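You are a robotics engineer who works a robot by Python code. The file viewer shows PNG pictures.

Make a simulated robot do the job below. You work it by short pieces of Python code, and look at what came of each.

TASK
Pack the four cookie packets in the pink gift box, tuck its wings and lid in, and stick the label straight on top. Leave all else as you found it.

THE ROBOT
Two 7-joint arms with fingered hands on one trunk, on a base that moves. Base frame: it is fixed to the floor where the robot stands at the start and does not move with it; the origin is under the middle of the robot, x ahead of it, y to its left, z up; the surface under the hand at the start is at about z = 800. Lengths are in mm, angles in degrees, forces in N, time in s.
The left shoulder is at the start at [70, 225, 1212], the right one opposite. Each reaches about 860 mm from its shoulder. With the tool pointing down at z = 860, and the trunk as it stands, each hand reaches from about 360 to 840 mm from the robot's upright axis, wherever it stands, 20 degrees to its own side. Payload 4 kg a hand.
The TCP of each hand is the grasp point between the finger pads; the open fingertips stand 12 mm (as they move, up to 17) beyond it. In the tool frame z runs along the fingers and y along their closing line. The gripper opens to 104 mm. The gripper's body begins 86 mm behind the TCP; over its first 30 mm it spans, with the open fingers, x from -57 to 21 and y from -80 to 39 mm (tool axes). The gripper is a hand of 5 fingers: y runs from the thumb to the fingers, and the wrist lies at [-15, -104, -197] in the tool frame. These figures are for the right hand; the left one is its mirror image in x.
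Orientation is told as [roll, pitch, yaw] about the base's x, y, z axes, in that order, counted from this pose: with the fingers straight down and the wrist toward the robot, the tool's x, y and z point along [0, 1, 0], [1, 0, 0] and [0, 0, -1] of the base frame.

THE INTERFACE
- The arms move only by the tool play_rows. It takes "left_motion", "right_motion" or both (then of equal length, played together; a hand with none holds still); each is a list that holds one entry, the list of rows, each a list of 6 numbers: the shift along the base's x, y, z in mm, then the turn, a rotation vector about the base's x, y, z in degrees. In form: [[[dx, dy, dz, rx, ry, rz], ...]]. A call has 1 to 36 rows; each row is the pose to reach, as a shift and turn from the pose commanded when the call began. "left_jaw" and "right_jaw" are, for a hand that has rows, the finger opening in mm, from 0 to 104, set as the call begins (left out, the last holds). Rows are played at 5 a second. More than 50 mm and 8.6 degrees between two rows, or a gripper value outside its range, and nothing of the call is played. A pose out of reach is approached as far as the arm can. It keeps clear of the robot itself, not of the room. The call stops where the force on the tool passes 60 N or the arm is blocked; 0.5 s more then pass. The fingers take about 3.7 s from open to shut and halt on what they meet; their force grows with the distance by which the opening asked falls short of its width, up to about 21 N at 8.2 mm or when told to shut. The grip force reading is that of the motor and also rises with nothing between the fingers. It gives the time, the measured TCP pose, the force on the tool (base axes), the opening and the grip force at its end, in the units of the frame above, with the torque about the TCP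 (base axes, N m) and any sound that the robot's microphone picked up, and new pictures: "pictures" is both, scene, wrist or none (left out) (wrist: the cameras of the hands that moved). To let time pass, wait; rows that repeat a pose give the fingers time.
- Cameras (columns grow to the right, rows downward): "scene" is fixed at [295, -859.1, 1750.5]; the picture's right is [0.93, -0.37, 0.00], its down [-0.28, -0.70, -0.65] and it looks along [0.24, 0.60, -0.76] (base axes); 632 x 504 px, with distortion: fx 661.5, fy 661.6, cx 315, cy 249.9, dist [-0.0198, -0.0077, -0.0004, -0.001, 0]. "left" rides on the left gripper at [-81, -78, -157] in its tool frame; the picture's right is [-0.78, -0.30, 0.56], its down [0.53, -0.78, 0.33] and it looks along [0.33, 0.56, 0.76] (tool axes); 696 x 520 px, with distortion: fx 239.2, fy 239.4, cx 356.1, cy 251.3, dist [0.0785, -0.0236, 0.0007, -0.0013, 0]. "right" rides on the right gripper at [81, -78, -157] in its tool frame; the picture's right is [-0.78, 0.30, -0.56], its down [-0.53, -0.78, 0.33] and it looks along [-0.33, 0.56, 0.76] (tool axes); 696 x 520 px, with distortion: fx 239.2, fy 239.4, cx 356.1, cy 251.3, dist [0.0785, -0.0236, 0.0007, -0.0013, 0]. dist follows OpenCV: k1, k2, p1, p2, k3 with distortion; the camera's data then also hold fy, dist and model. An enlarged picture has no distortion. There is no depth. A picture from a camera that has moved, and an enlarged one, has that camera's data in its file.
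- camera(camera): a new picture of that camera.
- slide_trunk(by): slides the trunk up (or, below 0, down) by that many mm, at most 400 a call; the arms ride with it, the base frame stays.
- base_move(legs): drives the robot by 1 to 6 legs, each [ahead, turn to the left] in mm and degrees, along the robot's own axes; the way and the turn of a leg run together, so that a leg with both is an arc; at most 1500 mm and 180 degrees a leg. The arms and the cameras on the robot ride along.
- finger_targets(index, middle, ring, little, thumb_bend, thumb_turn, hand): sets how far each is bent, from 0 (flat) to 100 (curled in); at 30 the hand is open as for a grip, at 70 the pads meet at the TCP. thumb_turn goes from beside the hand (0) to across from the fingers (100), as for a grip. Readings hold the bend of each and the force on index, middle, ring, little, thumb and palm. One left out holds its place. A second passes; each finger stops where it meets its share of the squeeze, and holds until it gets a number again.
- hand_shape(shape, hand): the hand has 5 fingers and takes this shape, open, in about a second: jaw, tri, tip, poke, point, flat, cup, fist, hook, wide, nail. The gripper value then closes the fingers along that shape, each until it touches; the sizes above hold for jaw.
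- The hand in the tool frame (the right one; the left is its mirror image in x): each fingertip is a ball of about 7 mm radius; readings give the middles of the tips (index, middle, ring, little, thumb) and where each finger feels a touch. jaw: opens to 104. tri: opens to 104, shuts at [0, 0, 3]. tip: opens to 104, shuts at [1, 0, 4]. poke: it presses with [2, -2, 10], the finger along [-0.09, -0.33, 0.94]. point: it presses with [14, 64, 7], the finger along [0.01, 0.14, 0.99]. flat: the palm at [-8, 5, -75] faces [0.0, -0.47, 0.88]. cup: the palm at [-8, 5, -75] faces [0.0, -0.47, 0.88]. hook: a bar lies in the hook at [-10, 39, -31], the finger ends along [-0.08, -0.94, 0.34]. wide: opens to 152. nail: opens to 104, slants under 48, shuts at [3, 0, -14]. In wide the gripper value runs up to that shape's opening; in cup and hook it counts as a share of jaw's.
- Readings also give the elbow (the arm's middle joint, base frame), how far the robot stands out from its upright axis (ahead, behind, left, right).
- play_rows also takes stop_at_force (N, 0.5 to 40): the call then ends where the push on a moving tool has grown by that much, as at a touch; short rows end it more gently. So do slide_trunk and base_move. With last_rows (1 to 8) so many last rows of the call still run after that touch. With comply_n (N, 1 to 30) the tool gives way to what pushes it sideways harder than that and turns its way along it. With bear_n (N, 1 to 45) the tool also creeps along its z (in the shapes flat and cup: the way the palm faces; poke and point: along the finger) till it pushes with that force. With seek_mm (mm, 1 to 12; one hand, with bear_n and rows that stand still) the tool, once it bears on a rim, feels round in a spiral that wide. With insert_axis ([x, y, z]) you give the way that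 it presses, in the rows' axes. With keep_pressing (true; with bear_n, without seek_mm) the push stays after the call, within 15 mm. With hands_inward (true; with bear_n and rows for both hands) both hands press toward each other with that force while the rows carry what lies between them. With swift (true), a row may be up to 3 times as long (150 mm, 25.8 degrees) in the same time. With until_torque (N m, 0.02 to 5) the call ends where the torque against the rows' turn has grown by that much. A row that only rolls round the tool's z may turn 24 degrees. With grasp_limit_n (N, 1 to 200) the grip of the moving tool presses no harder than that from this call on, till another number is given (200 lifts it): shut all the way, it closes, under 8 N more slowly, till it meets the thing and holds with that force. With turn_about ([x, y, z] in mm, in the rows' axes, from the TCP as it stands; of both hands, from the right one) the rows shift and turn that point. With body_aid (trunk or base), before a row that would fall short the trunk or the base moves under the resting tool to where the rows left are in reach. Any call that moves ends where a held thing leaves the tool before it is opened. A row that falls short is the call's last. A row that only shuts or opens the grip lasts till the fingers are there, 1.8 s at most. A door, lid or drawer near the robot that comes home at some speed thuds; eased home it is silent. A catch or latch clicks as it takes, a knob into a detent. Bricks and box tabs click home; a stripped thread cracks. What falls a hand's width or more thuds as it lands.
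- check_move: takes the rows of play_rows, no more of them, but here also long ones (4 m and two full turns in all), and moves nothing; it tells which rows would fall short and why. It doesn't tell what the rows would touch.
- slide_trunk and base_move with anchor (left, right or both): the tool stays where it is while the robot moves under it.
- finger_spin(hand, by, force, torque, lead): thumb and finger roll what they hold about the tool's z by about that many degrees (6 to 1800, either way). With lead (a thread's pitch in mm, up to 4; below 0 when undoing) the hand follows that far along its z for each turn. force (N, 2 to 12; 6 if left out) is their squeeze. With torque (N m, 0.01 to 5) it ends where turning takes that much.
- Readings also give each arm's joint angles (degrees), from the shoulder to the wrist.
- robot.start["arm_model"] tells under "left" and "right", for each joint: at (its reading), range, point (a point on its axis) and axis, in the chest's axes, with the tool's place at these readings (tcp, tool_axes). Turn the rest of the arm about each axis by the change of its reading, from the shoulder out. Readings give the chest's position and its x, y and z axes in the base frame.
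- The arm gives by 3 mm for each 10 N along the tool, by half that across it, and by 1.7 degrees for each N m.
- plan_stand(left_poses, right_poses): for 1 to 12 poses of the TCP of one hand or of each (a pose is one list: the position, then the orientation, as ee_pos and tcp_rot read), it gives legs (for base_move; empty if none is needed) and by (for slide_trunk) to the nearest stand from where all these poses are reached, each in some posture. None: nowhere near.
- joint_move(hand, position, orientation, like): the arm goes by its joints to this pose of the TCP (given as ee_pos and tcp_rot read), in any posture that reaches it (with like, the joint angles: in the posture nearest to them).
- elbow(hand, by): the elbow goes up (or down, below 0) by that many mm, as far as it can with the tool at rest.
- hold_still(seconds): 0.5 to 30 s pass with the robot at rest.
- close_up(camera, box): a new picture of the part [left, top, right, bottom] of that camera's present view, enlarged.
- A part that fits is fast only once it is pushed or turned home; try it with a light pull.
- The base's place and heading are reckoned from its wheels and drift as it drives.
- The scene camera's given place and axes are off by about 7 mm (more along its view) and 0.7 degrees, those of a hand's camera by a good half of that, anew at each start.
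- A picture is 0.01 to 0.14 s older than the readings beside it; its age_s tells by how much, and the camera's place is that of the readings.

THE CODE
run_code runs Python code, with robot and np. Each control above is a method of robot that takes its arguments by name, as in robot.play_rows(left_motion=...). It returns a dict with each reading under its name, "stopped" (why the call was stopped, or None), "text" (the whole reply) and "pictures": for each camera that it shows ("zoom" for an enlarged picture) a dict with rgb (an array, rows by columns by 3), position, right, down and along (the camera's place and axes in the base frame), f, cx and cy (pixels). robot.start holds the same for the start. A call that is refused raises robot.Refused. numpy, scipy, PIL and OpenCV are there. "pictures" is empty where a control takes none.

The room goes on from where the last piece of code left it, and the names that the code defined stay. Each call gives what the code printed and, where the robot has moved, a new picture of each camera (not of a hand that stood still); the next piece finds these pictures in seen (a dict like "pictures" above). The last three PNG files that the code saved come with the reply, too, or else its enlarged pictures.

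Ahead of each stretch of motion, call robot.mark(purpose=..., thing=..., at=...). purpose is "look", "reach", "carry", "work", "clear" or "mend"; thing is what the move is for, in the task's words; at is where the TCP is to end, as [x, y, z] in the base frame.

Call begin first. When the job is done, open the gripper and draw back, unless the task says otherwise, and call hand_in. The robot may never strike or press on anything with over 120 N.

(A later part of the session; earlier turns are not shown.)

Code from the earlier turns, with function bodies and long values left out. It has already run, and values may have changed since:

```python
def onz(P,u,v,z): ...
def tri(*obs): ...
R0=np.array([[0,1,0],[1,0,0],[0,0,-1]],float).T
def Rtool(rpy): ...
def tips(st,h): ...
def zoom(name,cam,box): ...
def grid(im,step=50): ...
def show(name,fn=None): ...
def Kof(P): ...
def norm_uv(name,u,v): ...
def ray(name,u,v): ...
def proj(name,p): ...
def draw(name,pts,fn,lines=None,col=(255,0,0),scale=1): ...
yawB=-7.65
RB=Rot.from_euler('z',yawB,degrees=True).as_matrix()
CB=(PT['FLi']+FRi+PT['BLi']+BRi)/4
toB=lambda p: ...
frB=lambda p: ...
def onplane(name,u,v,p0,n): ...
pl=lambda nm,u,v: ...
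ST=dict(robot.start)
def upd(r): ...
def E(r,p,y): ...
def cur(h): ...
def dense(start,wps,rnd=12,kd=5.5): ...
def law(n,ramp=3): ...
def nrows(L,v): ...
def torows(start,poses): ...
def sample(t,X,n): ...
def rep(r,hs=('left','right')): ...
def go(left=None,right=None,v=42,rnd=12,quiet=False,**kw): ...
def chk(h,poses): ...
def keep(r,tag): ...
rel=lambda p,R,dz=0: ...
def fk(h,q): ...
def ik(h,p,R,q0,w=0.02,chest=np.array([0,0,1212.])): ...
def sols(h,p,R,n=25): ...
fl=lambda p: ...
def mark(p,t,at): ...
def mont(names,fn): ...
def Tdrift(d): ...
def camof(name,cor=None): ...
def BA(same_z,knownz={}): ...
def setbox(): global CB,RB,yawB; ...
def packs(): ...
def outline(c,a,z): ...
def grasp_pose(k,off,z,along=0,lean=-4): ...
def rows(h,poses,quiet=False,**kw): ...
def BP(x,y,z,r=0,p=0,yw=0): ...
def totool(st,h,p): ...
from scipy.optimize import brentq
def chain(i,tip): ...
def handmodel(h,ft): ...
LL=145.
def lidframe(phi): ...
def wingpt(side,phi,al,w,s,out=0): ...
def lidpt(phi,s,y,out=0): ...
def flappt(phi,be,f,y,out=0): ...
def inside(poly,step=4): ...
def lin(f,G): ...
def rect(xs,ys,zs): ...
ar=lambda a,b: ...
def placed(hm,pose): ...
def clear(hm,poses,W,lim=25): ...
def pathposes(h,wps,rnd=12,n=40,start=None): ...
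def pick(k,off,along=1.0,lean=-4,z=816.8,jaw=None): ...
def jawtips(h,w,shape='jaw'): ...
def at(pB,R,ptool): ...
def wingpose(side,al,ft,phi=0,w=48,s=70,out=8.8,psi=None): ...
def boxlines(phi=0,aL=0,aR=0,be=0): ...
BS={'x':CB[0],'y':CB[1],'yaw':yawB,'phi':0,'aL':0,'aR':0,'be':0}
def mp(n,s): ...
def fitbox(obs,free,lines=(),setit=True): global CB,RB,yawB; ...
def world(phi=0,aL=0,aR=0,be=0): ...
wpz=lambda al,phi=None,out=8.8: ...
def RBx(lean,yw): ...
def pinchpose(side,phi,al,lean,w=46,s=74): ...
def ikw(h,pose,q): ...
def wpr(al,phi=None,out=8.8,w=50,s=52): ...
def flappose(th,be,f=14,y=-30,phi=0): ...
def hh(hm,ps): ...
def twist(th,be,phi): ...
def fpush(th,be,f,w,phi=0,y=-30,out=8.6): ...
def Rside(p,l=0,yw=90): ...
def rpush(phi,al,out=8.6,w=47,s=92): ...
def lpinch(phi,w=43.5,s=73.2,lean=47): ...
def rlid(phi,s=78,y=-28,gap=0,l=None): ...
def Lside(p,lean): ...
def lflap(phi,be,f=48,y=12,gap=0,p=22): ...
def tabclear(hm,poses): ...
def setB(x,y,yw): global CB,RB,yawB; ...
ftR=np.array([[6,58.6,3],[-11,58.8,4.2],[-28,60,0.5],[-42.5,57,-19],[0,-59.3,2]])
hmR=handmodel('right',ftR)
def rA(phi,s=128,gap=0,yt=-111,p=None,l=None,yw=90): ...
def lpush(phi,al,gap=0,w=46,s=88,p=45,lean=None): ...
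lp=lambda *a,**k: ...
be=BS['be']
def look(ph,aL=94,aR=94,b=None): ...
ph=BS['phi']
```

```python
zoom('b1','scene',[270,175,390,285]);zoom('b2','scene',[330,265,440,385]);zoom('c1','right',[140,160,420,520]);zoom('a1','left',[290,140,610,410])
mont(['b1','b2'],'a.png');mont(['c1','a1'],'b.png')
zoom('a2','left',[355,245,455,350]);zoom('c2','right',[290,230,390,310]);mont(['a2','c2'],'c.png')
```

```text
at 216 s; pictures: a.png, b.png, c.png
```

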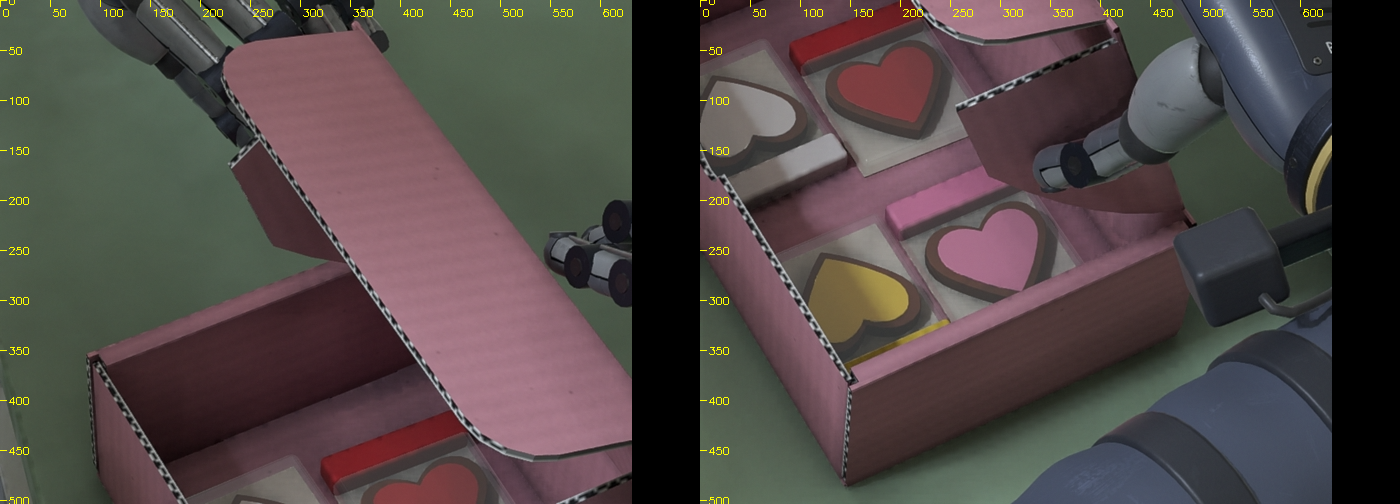

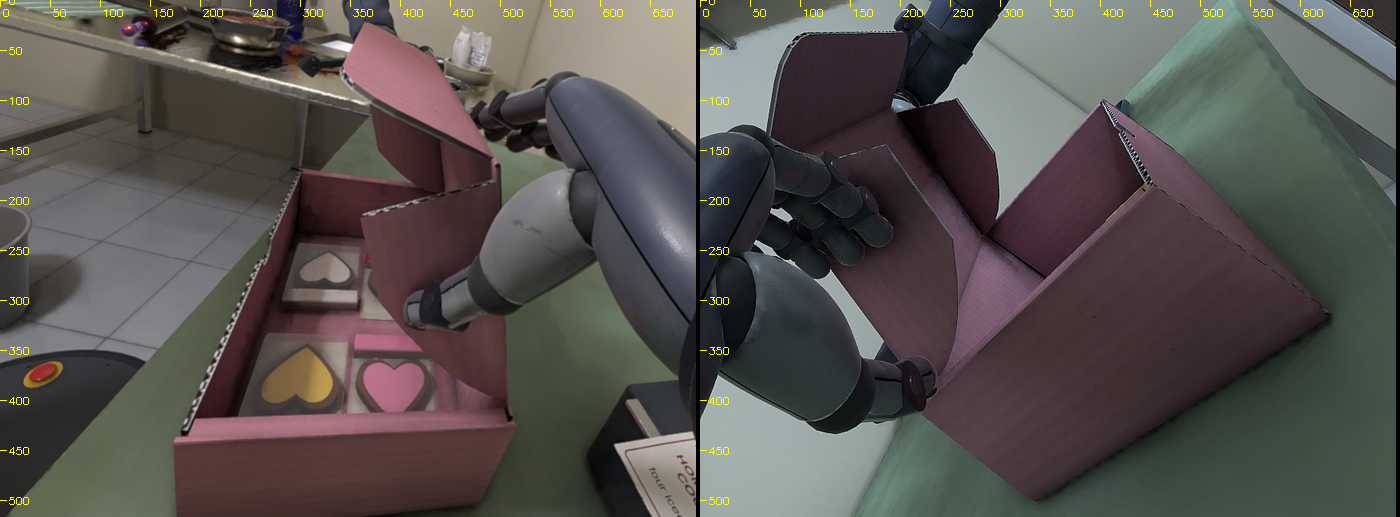

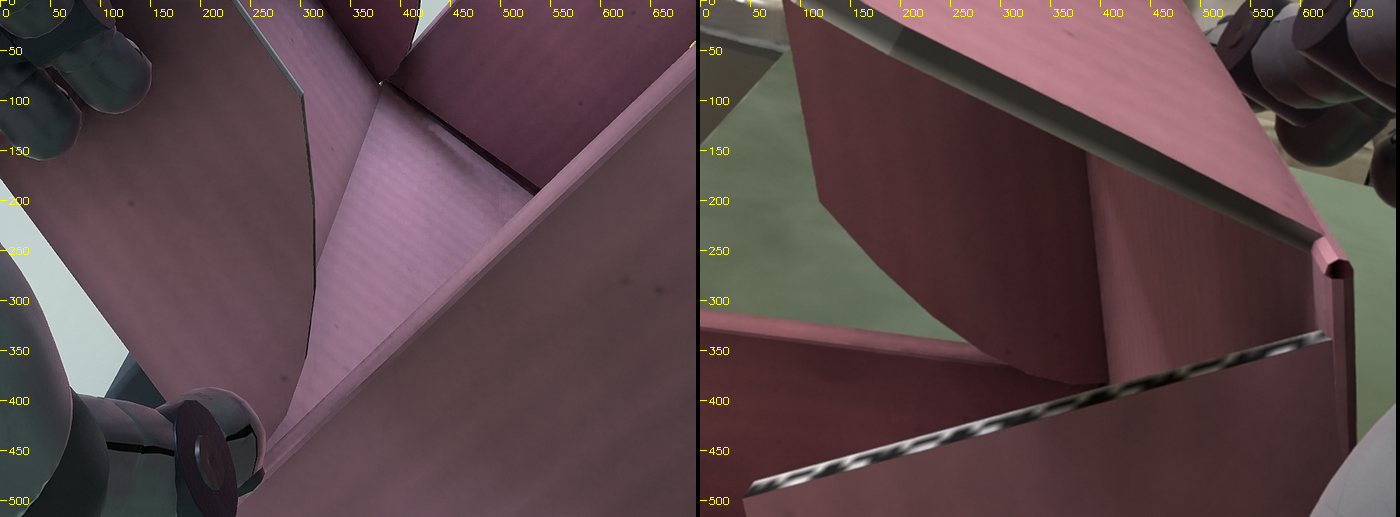

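```python
T_={'FLo':[('b1',87,355),('a1',453,185)],'FRo':[('b2',151,392),('c1',174,439),('a1',403,99)],'FLb':[('b1',96,470),('a1',631,316)],'wL1':[('b1',231,165),('a1',186,145)],'wL2':[('b1',272,245),('a1',252,237),('c2',119,201)],'wR1':[('b2',257,109),('c1',362,215),('a1',257,100)],'cR':[('b2',414,30),('c2',640,269)],'BRb':[('b2',474,335),('c1',481,503)]}
for k,v in T_.items(): p,e=tri(*v);print(k,toB(p),e)
s=fitbox([((k+'m' if k[0]=='w' else k),)+o for k,v in T_.items() for o in v]+[('BRo','c1',516,425)],['x','y','yaw','phi','aL','aR','be'],lines=[('flap','b1',350,272)])
print(toB(tips(ST,'left'))[:2],toB(tips(ST,'right'))[[0,4]])
```

```text
FLo [-85.6 109.5 875. ] [0.6 0.6]
FRo [ -76.4 -122.2  875. ] [0.9 1.  0.5]
FLb [-84.6 110.8 803.3] [1. 1.]
wL1 [-31.8  97.7 964.2] [0.6 0.6]
wL2 [-14.7  97.2 915.1] [0.8 0.7 1.2]
wR1 [-19.6 -84.2 965. ] [0.3 0.4 0.1]
cR [  26.  -105.3 1009.1] [0.9 0.9]
BRb [  83.3 -105.1  780. ] [1. 1.]
{'x': 597.8, 'y': -264.1, 'yaw': 5.7, 'phi': 19.4, 'aL': 93.4, 'aR': 113.2, 'be': 57.4} [0.9 0.5 0.9 1.  1.  2.1 0.5 1.2 0.7 0.5 1.3 1.2 0.7 0.4 0.4 0.4 2.7 0.7 2.8 0.3 0. ]
[[ 10.3 112.8 941.4]
 [ 25.9 116.4 946.7]] [[  44.1  -11.   995.1]
 [  14.7 -100.6  926.6]]
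at 216 s; pictures: none, as the robot has not moved
```

```python
from scipy.optimize import fsolve
def ridge_clear(pose,phi,be):
    P=toB(placed(hmR,pose));m=np.array([n[:4] in('inde','midd','ring','litt') for n in hmR[1]])&(np.abs(P[:,1])<100)
    Q=(P-lidpt(phi,LL,0))[m][:,[0,2]];d=[]
    for e,L in ((-lidframe(phi)[0],145),(lidframe(phi+be)[0],63)):
        e=e[[0,2]];t=np.clip(Q@e,0,L);d.append(np.linalg.norm(Q-t[:,None]*e,axis=1))
    return (np.minimum(*d)-hmR[0][m,3]-1.3).min()
def rG(phi,be,th,l,gap=0,dx=0):
    def pose(v): return at(th,Rside(v[0],l,v[1]),ftR[4])
    def gx(v): ps=pose(v);return toB(ps[0]+(ps[1].as_matrix()@R0)@((ftR[0]+ftR[1])/2))[0]-lidpt(phi,LL,0)[0]-dx
    p=70
    while True:
        yw=brentq(lambda y:gx([p,y]),20,160) if gx([p,20])*gx([p,160])<0 else 90
        if ridge_clear(pose([p,yw]),phi,be)<=gap or p<-5: break
        p-=0.25 if ridge_clear(pose([p,yw]),phi,be)<gap+6 else 2
    rG.last=(p,round(yw,1));return pose([p,yw])
ph=BS['phi'];be=BS['be']
def thw(phi,w,s,y): t=wingpt(-1,phi,90,w,s);t[1]=y;return t
G=[]
for a,th,l,gap,dx in [(ph,[13,-100.6,929],20,7,18),(ph,[12,-100.8,930],13,4,2),(ph+2,thw(ph+2,39,73,-101),12,0,0),(30,thw(30,40,75,-102),7,0,0),(38,thw(38,41,78,-103),2,0,0)]:
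    ps=rG(a,be,th,l,gap,dx);G.append(ps);print(a,rG.last,np.array(th),toB(ps[0]+ftR[:3]@(ps[1].as_matrix()@R0).T).ravel())
chk('right',G)
```

```text
19.406529179382968 (54.75, 93.8) [  13.  -100.6  929. ] [  35.8  -32.3 1022.6   51.5  -30.1 1016.3   68.6  -31.2 1013.4]
19.406529179382968 (53.5, 96.5) [  12.  -100.8  930. ] [  19.5  -31.  1024.9   35.7  -28.  1020.6   53.1  -28.3 1019.8]
21.406529179382968 (50.25, 98.5) [  10.8 -101.   927.7] [  12.8  -26.6 1019.3   29.   -23.  1015.3   46.4  -22.6 1014.9]
30 (48.5, 99.8) [   1.7 -102.   919. ] [  -6.9  -25.3 1008.3    9.5  -21.4 1005.6   26.9  -20.4 1006.9]
38 (46.75, 100.1) [  -6.5 -103.   910.2] [-23.7 -23.8 996.1  -7.2 -19.8 994.8  10.  -18.7 997.6]
every row is in reach
right fingertips at the last pose, as now bent (base frame): [[576.0, -293.0, 996.0], [592.0, -287.0, 997.0], [609.0, -283.0, 998.0], [628.0, -294.0, 1009.0], [601.0, -366.0, 914.0]]
at 218 s; pictures: scene
```

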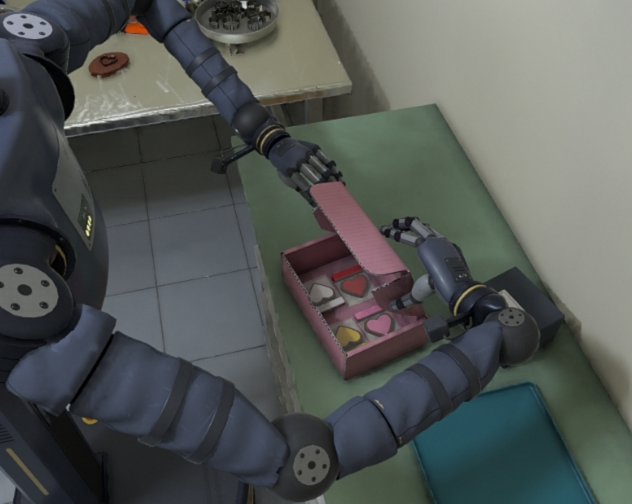

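```python
mark('reach','lid of the pink gift box',G[1][0])
r=go(right=[at([14,-100.6,928],Rside(50,24,90),ftR[4]),G[0],G[1]],v=22,rnd=6)
print(toB(tips(ST,'left'))[:2],toB(tips(ST,'right'))[[0,1,4]],r['left_finger forces'])
look(ph,93,113)
```

```text
t 221.4 stopped: None
  right [622.8, -330.0, 978.9] [22.0, -53.2, 84.8] F [-0.3, -0.3, -0.6] w 92.6 g 0.0 ff [0.0, 0.0, 0.0, 0.1, 0.8, 0.0] q [50.3, 23.0, -42.2, 52.9, -43.4, 95.3, 101.2]
  > left_touch: [[-9.3, 33.4, 12.0], -, -, -, -]
  > right_touch: [-, -, -, -, [-2.3, -51.9, 6.6]]
  > right joints allow a turn about the tool's z of: [60.0, -20.0]
[[ 10.1 112.9 941.6]
 [ 25.8 116.6 946.9]] [[  18.5  -33.1 1023.9]
 [  35.1  -28.9 1021. ]
 [  10.8 -101.6  933.2]] [1.3, 0.0, 0.1, 0.0, 0.0, 0.0]
at 223 s; pictures: scene, right, a.png, c.png, b.png
```

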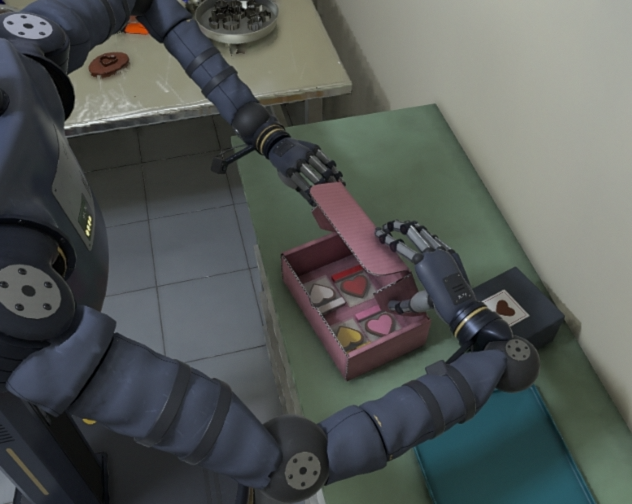

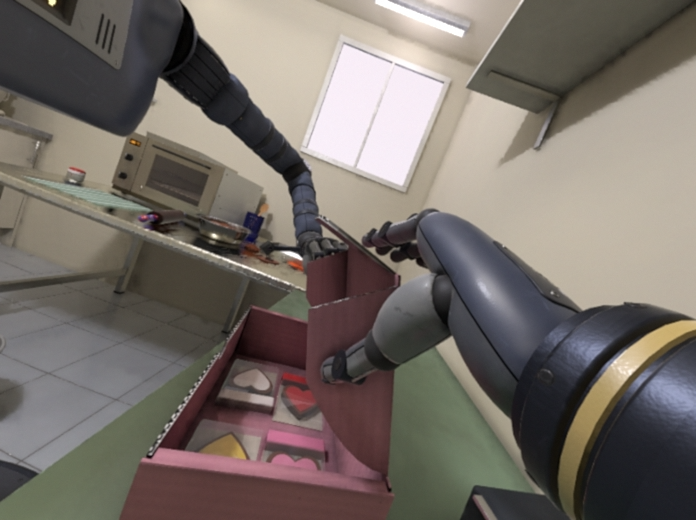

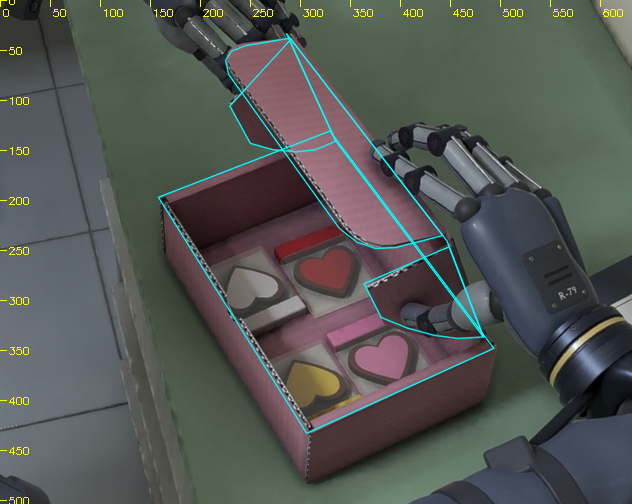

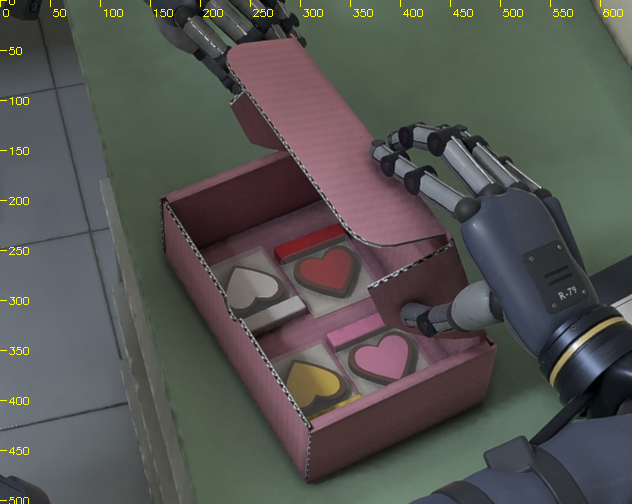

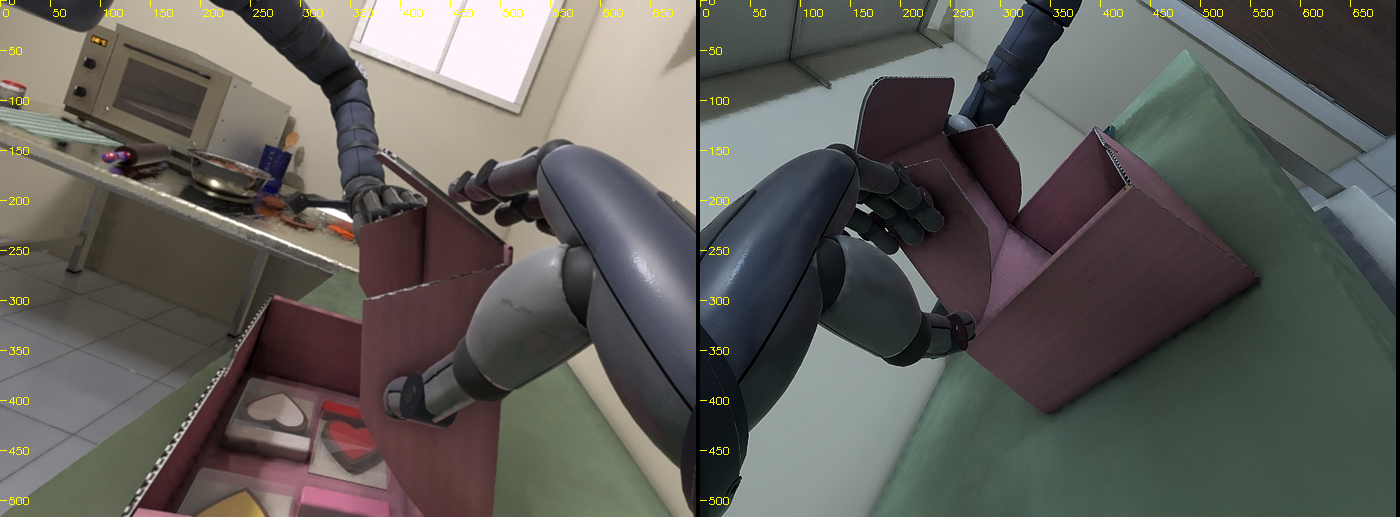

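```python
setB(CB[0]+1.6,CB[1]+0.2,yawB+0.7);BS.update(x=CB[0],y=CB[1],yaw=yawB)
cL=cur('left');i0=wingpt(1,ph,90,38,85)
A=[ph,ph+1,22,25,28.5,32,35,37,38]
Rr=[rG(a,be,thw(a,40+0.08*(a-ph),76+0.1*(a-ph),-101.5-0.08*(a-ph)),np.interp(a,[ph,38],[12.5,2]),2 if i==0 else -0.1*(a-ph)) for i,a in enumerate(A)]
Lr=[(cL[0]+RB@(wingpt(1,a,90,38,85)-i0+[0,-1.5*min(1,(i+1)/2),0]),cL[1]) for i,a in enumerate(A)]
mark('work','lid and wings of the pink gift box',Rr[-1][0])
r=upd(robot.play_rows(left_motion=[torows(cL,Lr)],right_motion=[torows(cur('right'),Rr)],stop_at_force=10));rep(r)
print(toB(tips(ST,'left'))[:2],toB(tips(ST,'right'))[[0,1,4]])
look(38,93,110)
```

```text
t 226.1 stopped: None
  left [584.7, -129.6, 899.3] [28.4, -48.6, -96.4] F [0.7, 2.0, -0.4] w 50.3 g 0.1 ff [0.8, 0.0, 0.0, 0.0, 0.0, 0.1] q [67.0, 62.3, -114.5, 106.2, 46.1, 38.5, -5.9]
  right [595.2, -329.3, 955.0] [2.7, -46.3, 104.2] F [-0.4, -0.8, 0.9] w 92.0 g 0.0 ff [1.2, 0.6, 0.0, 0.0, 0.9, 0.0] q [47.9, 27.0, -44.0, 63.5, -49.3, 94.1, 92.6]
  > left_touch: [[-9.1, 34.2, 12.5], -, -, -, -]
  > right_touch: [[5.9, 55.0, 6.2], [-8.3, 55.6, 8.0], -, -, [-2.1, -50.9, 5.0]]
  > left joints allow a turn about the tool's z of: [210.0, -110.0]
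  > right joints allow a turn about the tool's z of: [70.0, -280.0]
[[ -8.6 110.4 918.8]
 [  7.1 113.9 924.1]] [[ -22.7  -22.7  995.6]
 [  -6.8  -18.8  994.6]
 [  -7.4 -102.3  913.4]]
at 228 s; pictures: scene, right, left, a.png, c.png, b.png
```

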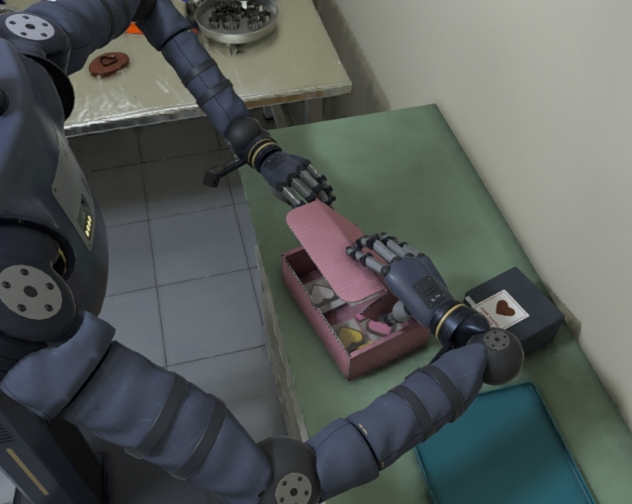

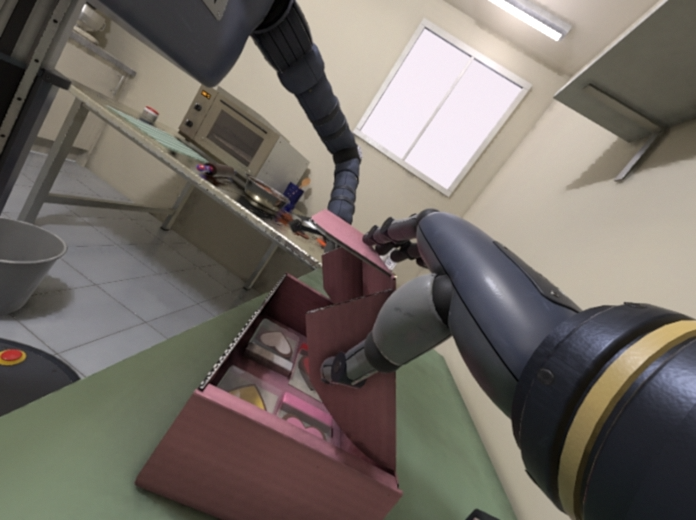

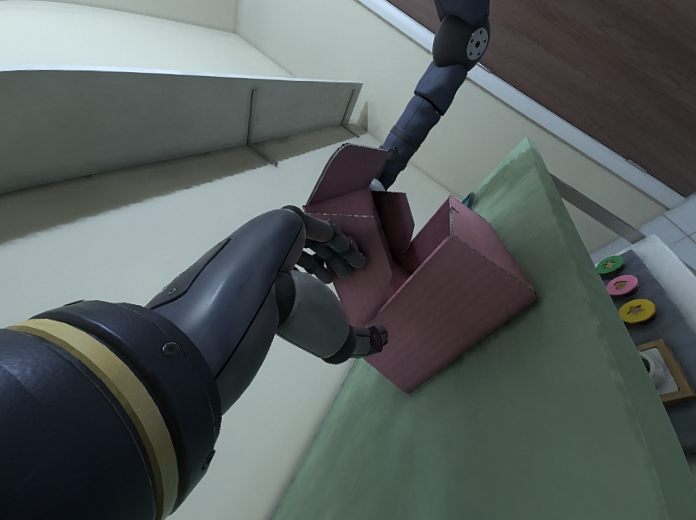

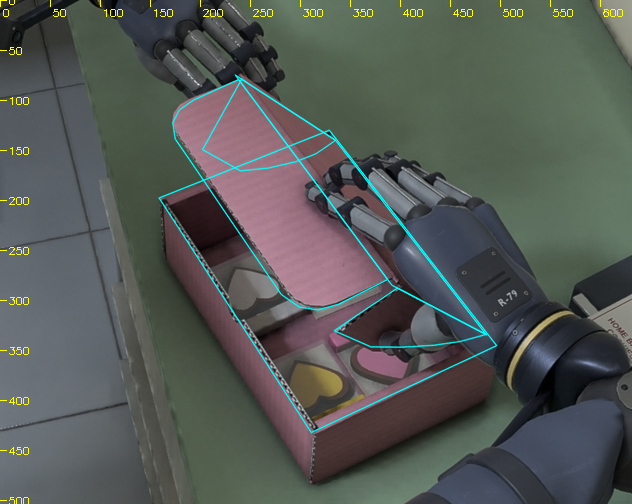

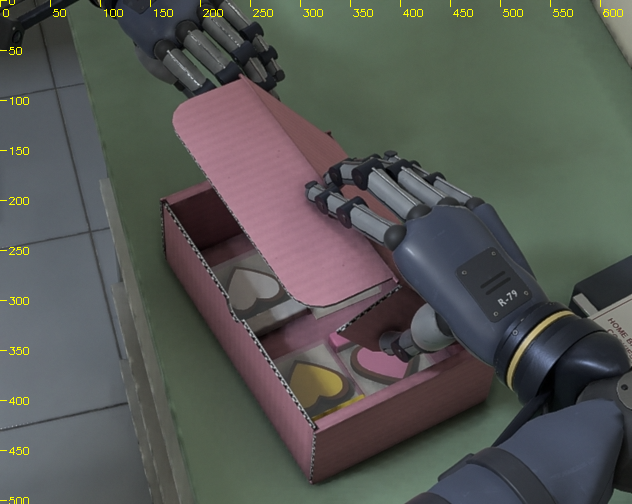

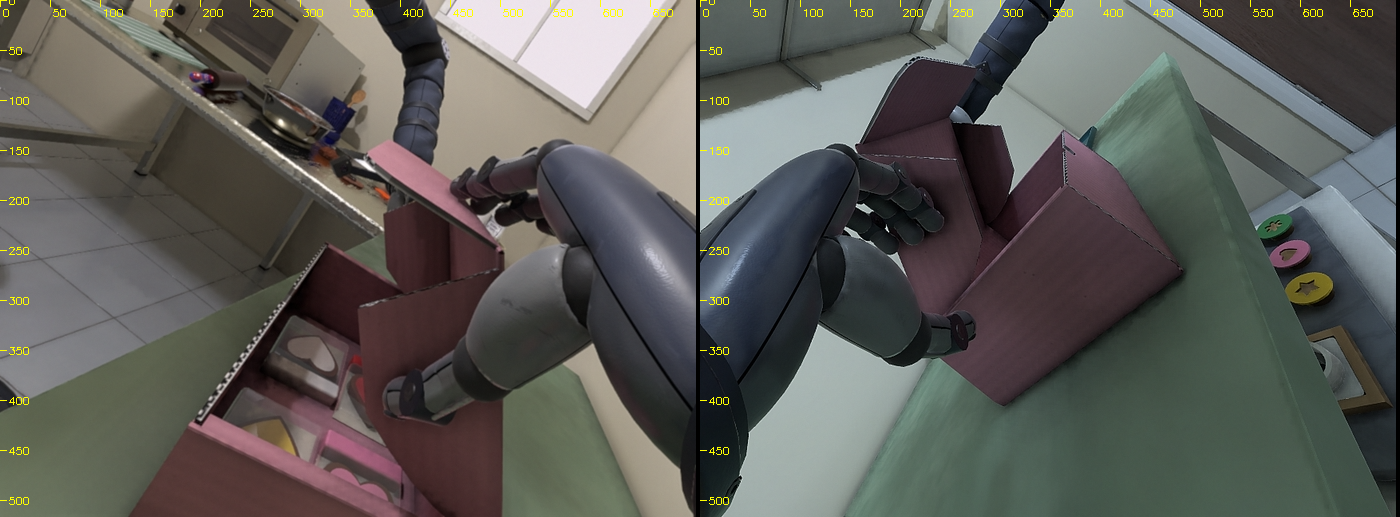

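```python
ftR[4]=[0,-57.5,2.2];hmR=handmodel('right',ftR)
A=[39,41,43.5,46,48.5,51,53,54.5,55.5,56]
TH=[[np.interp(a,[38,56],[-7.4,-25]),np.interp(a,[38,48],[-102.3,-112]),np.interp(a,[38,56],[913,884.5])] for a in A]
Rr=[rG(a,be,t,np.interp(a,[38,56],[2,-4]),-1.5) for a,t in zip(A,TH)];print(rG.last)
cL=cur('left');Lr=sample(*dense(cL,[(cL[0]+RB@np.array([-3,25,0.]),cL[1]),(frB([-45,175,950]),Lside(42,18))],6),len(A))
chk('right',Rr);chk('left',Lr)
mark('work','lid of the pink gift box',Rr[-1][0])
r=upd(robot.play_rows(left_motion=[torows(cL,Lr)],right_motion=[torows(cur('right'),Rr)],left_jaw=20));rep(r)
print(toB(tips(ST,'right'))[[0,1,4]])
look(56,88,94)
```

```text
(41.5, 102.2)
every row is in reach
right fingertips at the last pose, as now bent (base frame): [[550.0, -301.0, 952.0], [564.0, -291.0, 960.0], [580.0, -286.0, 963.0], [598.0, -296.0, 977.0], [587.0, -378.0, 885.0]]
every row is in reach
left fingertips at the last pose, as now bent (base frame): [[528.0, -123.0, 965.0], [544.0, -120.0, 970.0], [558.0, -117.0, 979.0], [569.0, -109.0, 993.0], [541.0, -71.0, 926.0]]
t 232.8 stopped: None
  left [535.7, -94.5, 948.9] [23.3, -39.4, -98.8] F [0.5, -0.3, 1.0] w 19.3 g 0.2 ff [0.0, 0.0, 0.0, 0.0, 0.1, 0.0] q [87.0, 75.8, -125.4, 121.4, 22.1, 27.5, 19.6]
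  right [569.9, -337.8, 924.0] [-5.0, -40.7, 112.0] F [0.2, -1.8, 2.9] w 89.4 g 0.0 ff [1.9, 0.1, 0.0, 0.1, 0.7, 0.0] q [44.3, 30.7, -44.9, 70.2, -53.4, 92.7, 86.4]
  > right_touch: [[3.4, 46.1, 8.4], -, -, -, [-1.8, -50.1, 5.0]]
  > left joints allow a turn about the tool's z of: [190.0, -80.0]
  > right joints allow a turn about the tool's z of: [70.0, -270.0]
[[ -53.5  -31.5  953. ]
 [ -39.1  -22.7  960.6]
 [ -27.2 -110.6  886.2]]
at 235 s; pictures: scene, right, left, a.png, c.png, b.png
```

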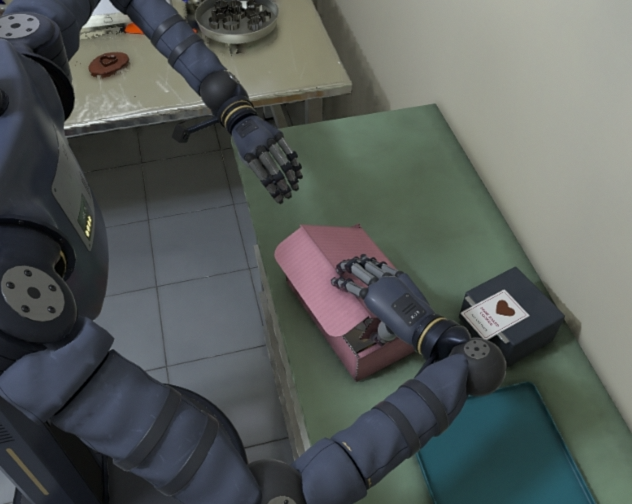

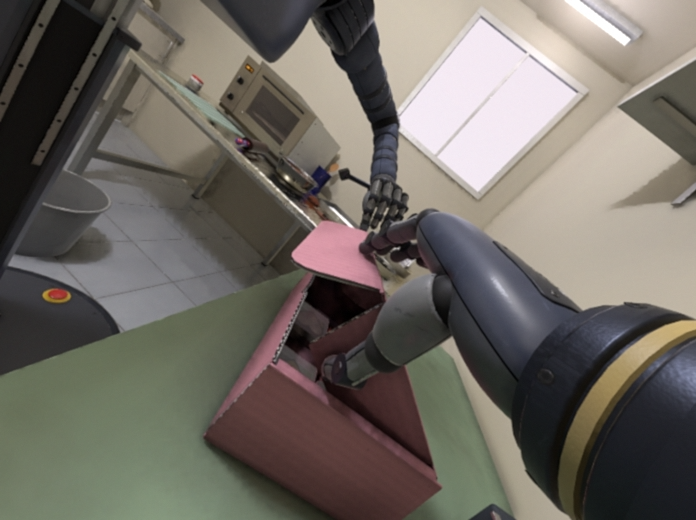

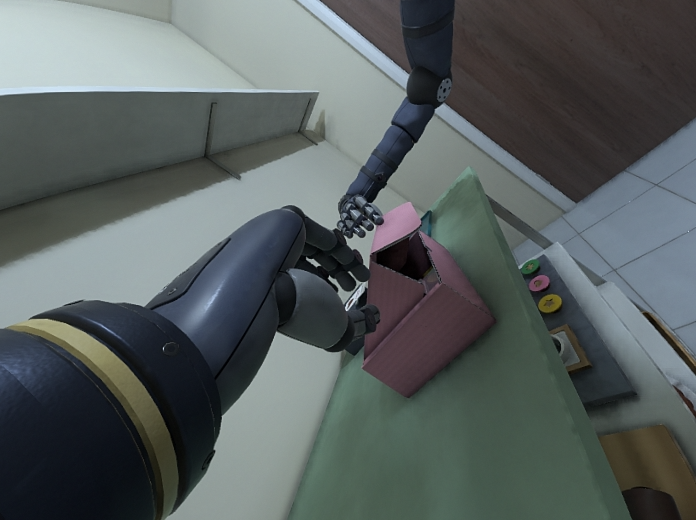

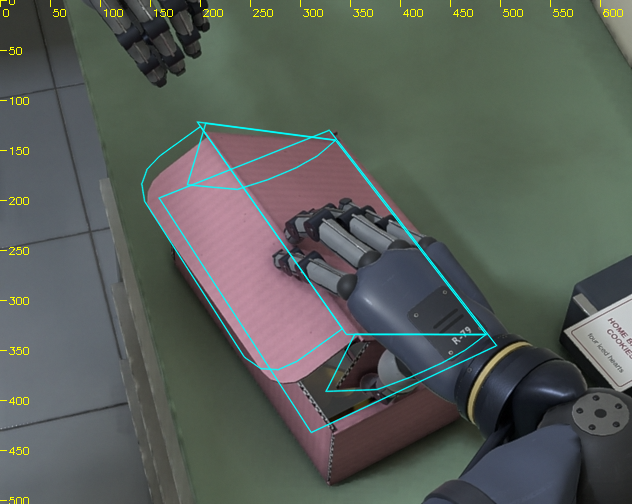

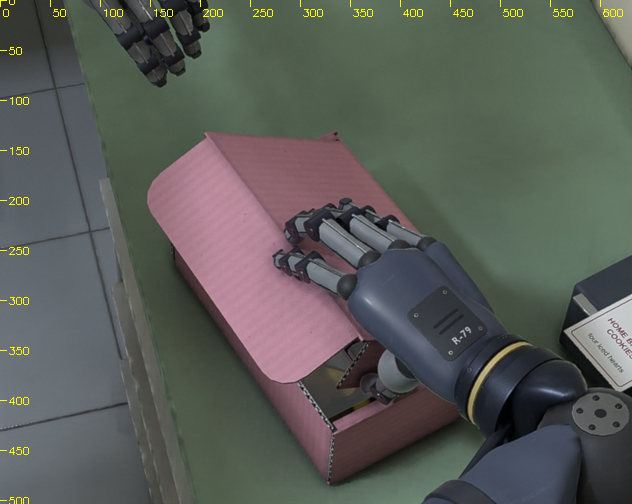

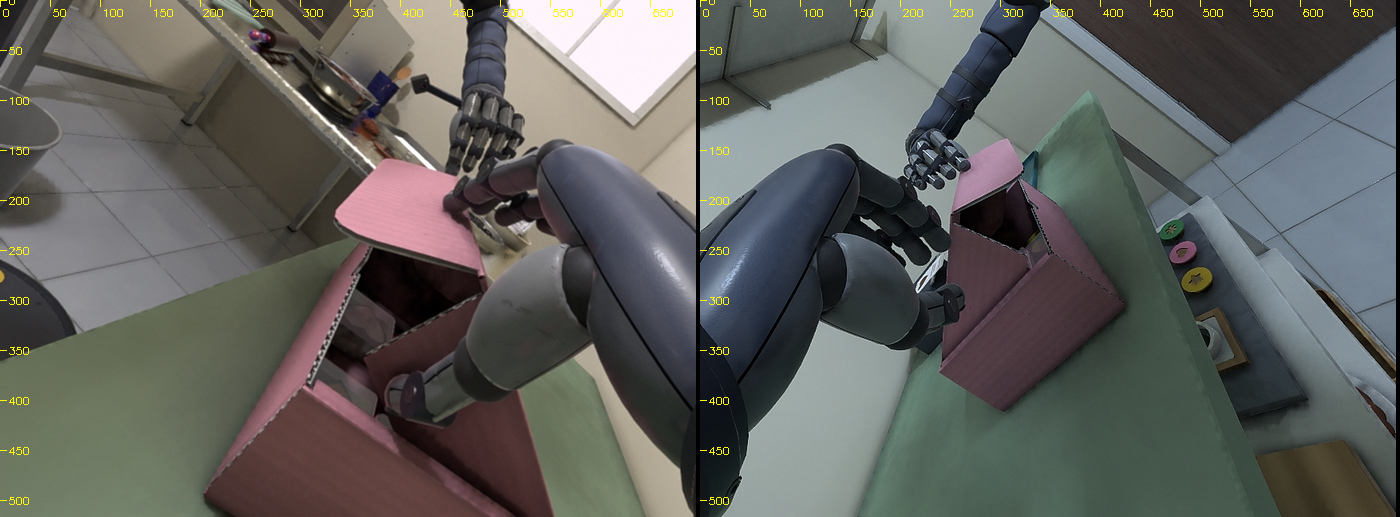

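```python
s=fitbox([('BLo','b',337,132),('FRo','b',333,433),('FRb','b',330,486),('wR1m','b',338,387),('cR','b',364,339),('cL','b',206,133),('FRo','c',306,389),('FRb','c',204,495),('wR1m','c',365,356),('cL','a',252,208),('wL1m','a',328,254),('FLo','a',351,255),('BLo','a',240,372),('FLb','a',425,305)],['x','y','yaw','phi','aL','aR','be'],lines=[('flap','b',205,288)])
print(ST['right_fingertips'],ST['right_bend']);print(toB(tips(ST,'right')),lidpt(BS['phi'],LL,0),flappt(BS['phi'],BS['be'],63,0))
```

```text
{'x': 608.1, 'y': -269.8, 'yaw': 8.3, 'phi': 58.4, 'aL': 92.0, 'aR': 102.1, 'be': 50.8} [1.2 0.8 1.5 1.1 2.1 1.5 1.3 1.  3.7 6.1 3.5 1.6 1.1 1.5 0.1]
[[5.4, 50.4, 4.6], [-11.0, 58.8, 3.3], [-28.2, 60.0, 1.5], [-42.2, 56.7, -18.7], [1.0, -56.3, 1.3]] [37.0, 30.0, 30.0, 30.0, 38.0, 97.0]
[[ -62.2  -22.6  953. ]
 [ -47.6  -14.3  960.6]
 [ -30.8  -11.5  963.9]
 [ -15.   -24.6  977.9]
 [ -38.5 -102.6  886.2]] [-49.7   0.  949.9] [-109.2    0.   929.2]
at 235 s; pictures: none, as the robot has not moved
```

```python
ph=BS['phi'];be=BS['be']
ftL=np.array([[-6.2,58.5,3.3],[11.3,59,4.6],[28.3,60.2,0],[42.8,57.5,-19.5],[0,-59,2]]);hmL=handmodel('left',ftL)
Rm=lambda R:R.as_matrix()@R0
def cage(phi,gapT=0,gapF=0,y=10,zf=856,roll=-8):
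    def pose(pt):
        pp,R=at([83,y+2.5,zf],E(0,0,yawB)*E(0,pt,0)*E(roll,0,0),(ftL[0]+ftL[1])/2);P=toB(placed(hmL,(pp,R)))
        m=np.array([n[:4] in('inde','midd','ring','litt') for n in hmL[1]]);dz=np.maximum(0,P[m,2]-875.3);rr=hmL[0][m,3];k=dz<rr
        d=(P[m,0][k]-np.sqrt(rr[k]**2-dz[k]**2)).min()-75.2
        return pp+RB[:,0]*(gapF-d),R
    def g(pt):
        P=toB(placed(hmL,pose(pt)));m=np.char.startswith(hmL[1],'thumb');return ((P-lidpt(phi,0,0))@(-lidframe(phi)[1])-hmL[0][:,3]-1.3)[m].min()-gapT
    pt=brentq(g,0,65);cage.last=pt;return pose(pt)
def hh2(hL,pL,hR,pR):
    P=placed(hL,pL);Q=placed(hR,pR);D=np.linalg.norm(P[:,None]-Q[None],axis=2)-hL[0][:,3][:,None]-hR[0][:,3][None];i,j=np.unravel_index(D.argmin(),D.shape);return round(D.min()),str(hL[1][i]),str(hR[1][j])
for a in (ph,70,90):
    ps=cage(a);print(a,cage.last,toB(ps[0]+ftL@Rm(ps[1]).T)[[0,1,2,4]].ravel(),clear(hmL,[ps],world(a,90,90,be),20))
c0=cage(ph,2,2)
wpL=[(frB([0,140,985]),E(-15,0,yawB-45)),(c0[0]+RB@np.array([32,45,65.]),E(0,0,yawB-10)*E(0,32,0)*E(-12,0,0)),(c0[0]+RB@np.array([16,0,20.]),c0[1]),c0]
PP=pathposes('left',wpL,8);print(clear(hmL,PP[:-4],world(ph,90,90,be)),min(hh2(hmL,p,hmR,cur('right')) for p in PP))
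chk('left',wpL+[cage(70),cage(90)])
def rflap(phi,b,f=50,y=-24,gap=0,p=26):
    l=-np.clip(phi+b-104,6,58)
    pp,R=at(flappt(phi,b,f,y,8.6),Rside(p,l,90),ftR[0]);e,n=lidframe(phi+b)
    P=toB(placed(hmR,(pp,R)));Q=P-lidpt(phi,LL,0);m=(Q@e<64)&(Q@e>-3)&(np.abs(P[:,1])<100)
    return pp+RB@(n*((Q@(-n)-hmR[0][:,3]-1.3)[m].min()-gap)),R
TK=[(ph,56,50),(ph,75,50),(ph,92,50),(ph,108,50),(64,108,49),(70,102,36)]
for a,b,f in TK:
    ps=rflap(a,b,f);print(a,b,toB(ps[0]+ftR@Rm(ps[1]).T)[[0,4]].ravel(),clear(hmR,[ps],world(a,90,90,b),20),hh2(hmL,cage(a),hmR,ps))
chk('right',[rflap(*t) for t in TK])
q=np.array(ST['left_joint angles'])
for ps in wpL+[cage(90)]: q,e,pts=ikw('left',ps,q);print(q,round(e,1),pts[3])
```

```text
58.431241868802914 39.916471649724585 [ 84.5   3.9 857.6  82.5  21.1 854.4  84.8  38.5 855.3  -5.3  10.2 933.3] {'walls': (1.2, 'middle2', 0), 'lid': (0.2, 'thumb2', 0)}
70 30.04753296136222 [ 83.9   3.9 857.7  82.5  21.1 854.3  84.6  38.5 855.6 -17.6  10.2 916.9] {'walls': (1.2, 'middle2', 0), 'lid': (0.0, 'thumb2', 0)}
90 12.19110961292899 [ 82.8   3.9 857.9  82.5  21.1 854.1  84.1  38.5 856.  -32.   10.2 883.1] {'walls': (1.2, 'middle2', 0), 'lid': (0.2, 'thumb2', 0)}
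{} (32, 'thumb2', 'ring2')
every row is in reach
left fingertips at the last pose, as now bent (base frame): [[649.0, -260.0, 866.0], [646.0, -243.0, 864.0], [645.0, -226.0, 865.0], [646.0, -209.0, 874.0], [615.0, -259.0, 874.0]]
58.431241868802914 56 [-101.1  -24.   942.   -86.1 -128.7  893.8] {'walls': (16.6, 'thumb2', 0), 'lid': (10.2, 'ring2', 0), 'flap': (0.0, 'ring2', 0)} (59, 'thumb2', 'ring2')
58.431241868802914 75 [ -95.7  -24.   925.7  -65.8 -128.7  885. ] {'walls': (7.3, 'thumb2', 0), 'lid': (10.2, 'ring2', 0), 'wingR': (16.9, 'thumb2', 0), 'flap': (0.0, 'ring2', 0)} (57, 'thumb2', 'ring2')
58.431241868802914 92 [ -86.6  -24.   913.4  -46.1 -128.7  883.1] {'walls': (6.1, 'thumb2', 0), 'lid': (10.2, 'ring2', 0), 'wingR': (14.8, 'thumb2', 0), 'flap': (0.0, 'ring2', 0)} (54, 'thumb2', 'ring2')
58.431241868802914 108 [ -77.6  -24.   905.2  -31.9 -128.7  883.7] {'walls': (6.6, 'thumb2', 0), 'lid': (10.5, 'ring2', 0), 'wingR': (14.8, 'thumb2', 0), 'flap': (0.0, 'ring2', 0)} (51, 'thumb2', 'ring2')
64 108 [ -83.   -24.   891.8  -37.2 -128.7  870.3] {'walls': (3.1, 'thumb2', 0), 'lid': (9.5, 'little2', 0), 'wingR': (14.9, 'thumb2', 0), 'flap': (0.0, 'ring2', 0)} (50, 'thumb2', 'ring2')
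70 102 [ -87.1  -24.   890.7  -41.4 -128.7  869.2] {'walls': (3.1, 'thumb2', 0), 'lid': (1.5, 'ring2', 0), 'wingR': (14.8, 'thumb2', 0), 'flap': (0.0, 'ring2', 0)} (49, 'thumb2', 'ring2')
every row is in reach
right fingertips at the last pose, as now bent (base frame): [[532.0, -313.0, 887.0], [535.0, -305.0, 904.0], [542.0, -304.0, 920.0], [538.0, -316.0, 941.0], [584.0, -404.0, 868.0]]
[ 110.    54.7 -122.5  124.5   69.5  -34.5   56.5] 0.0 [ 446.   260.1 1274.4]
[ 101.    24.3 -113.6   82.6  102.8  -61.8   67.5] 0.0 [ 533.3  105.9 1265.7]
[  94.2   13.8 -113.5   69.7  108.   -65.8   72.3] 0.0 [ 545.3   45.3 1230.9]
[  93.1   14.1 -114.8   73.   106.1  -63.1   75.3] 0.0 [ 545.5   47.1 1224.1]
[  93.6   15.  -118.1   97.7   61.   -62.8  115.1] 0.0 [ 545.2   52.8 1225.7]
at 237 s; pictures: scene
```

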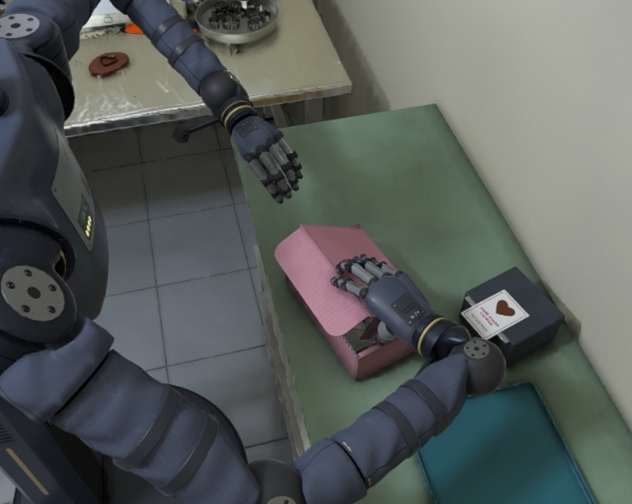

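```python
mark('reach','lid of the pink gift box',c0[0])
r=go(left=wpL[:-1],left_jaw=104,rnd=10,v=40);print(r['left_fingertips'],r['left_bend'])
assert r['left_fingertips'][0][1]>55 and r['left_fingertips'][4][1]<-55
r=go(left=[cage(ph,0,1)],v=7,stop_at_force=5);print(toB(tips(ST,'left')),r['right_finger forces'])
look(ph,90,100)
```

```text
t 242.3 stopped: None
  left [665.6, -251.5, 917.2] [-8.1, 40.3, 8.2] F [-0.1, -0.2, -0.2] w 103.3 g 0.0 ff [0.0, 0.1, 0.2, 0.1, 0.0, 0.0] q [97.5, 12.8, -118.7, 70.8, 112.7, -62.6, 71.6]
  > right_touch: [[3.4, 47.2, 8.1], -, -, -, [-1.1, -49.7, 5.5]]
  > left joints allow a turn about the tool's z of: [110.0, -60.0]
[[-6.0, 56.5, 2.5], [11.2, 59.5, 4.0], [28.2, 59.0, -0.3], [42.5, 54.2, -17.0], [0.4, -60.1, 1.9]] [31.0, 30.0, 30.0, 34.0, 30.0, 97.0]
t 244.3 stopped: None
  left [647.2, -253.2, 897.5] [-7.8, 39.5, 8.2] F [-0.3, -1.3, -0.2] w 103.3 g 0.1 ff [0.0, 0.0, 0.1, 0.0, 0.0, 0.0] q [96.8, 13.1, -120.2, 75.2, 109.6, -59.2, 76.0]
  > right_touch: [[4.0, 46.5, 9.1], -, -, -, [-0.9, -49.8, 5.3]]
  > left joints allow a turn about the tool's z of: [120.0, -70.0]
[[ 83.6   4.5 860.3]
 [ 83.5  21.3 855.4]
 [ 84.4  38.8 857.2]
 [ 90.   55.2 871.6]
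 [ -6.5  11.  934.2]] [2.7, 0.0, 0.0, 0.1, 0.6, 0.1]
at 246 s; pictures: scene, left, a.png, c.png, b.png
```

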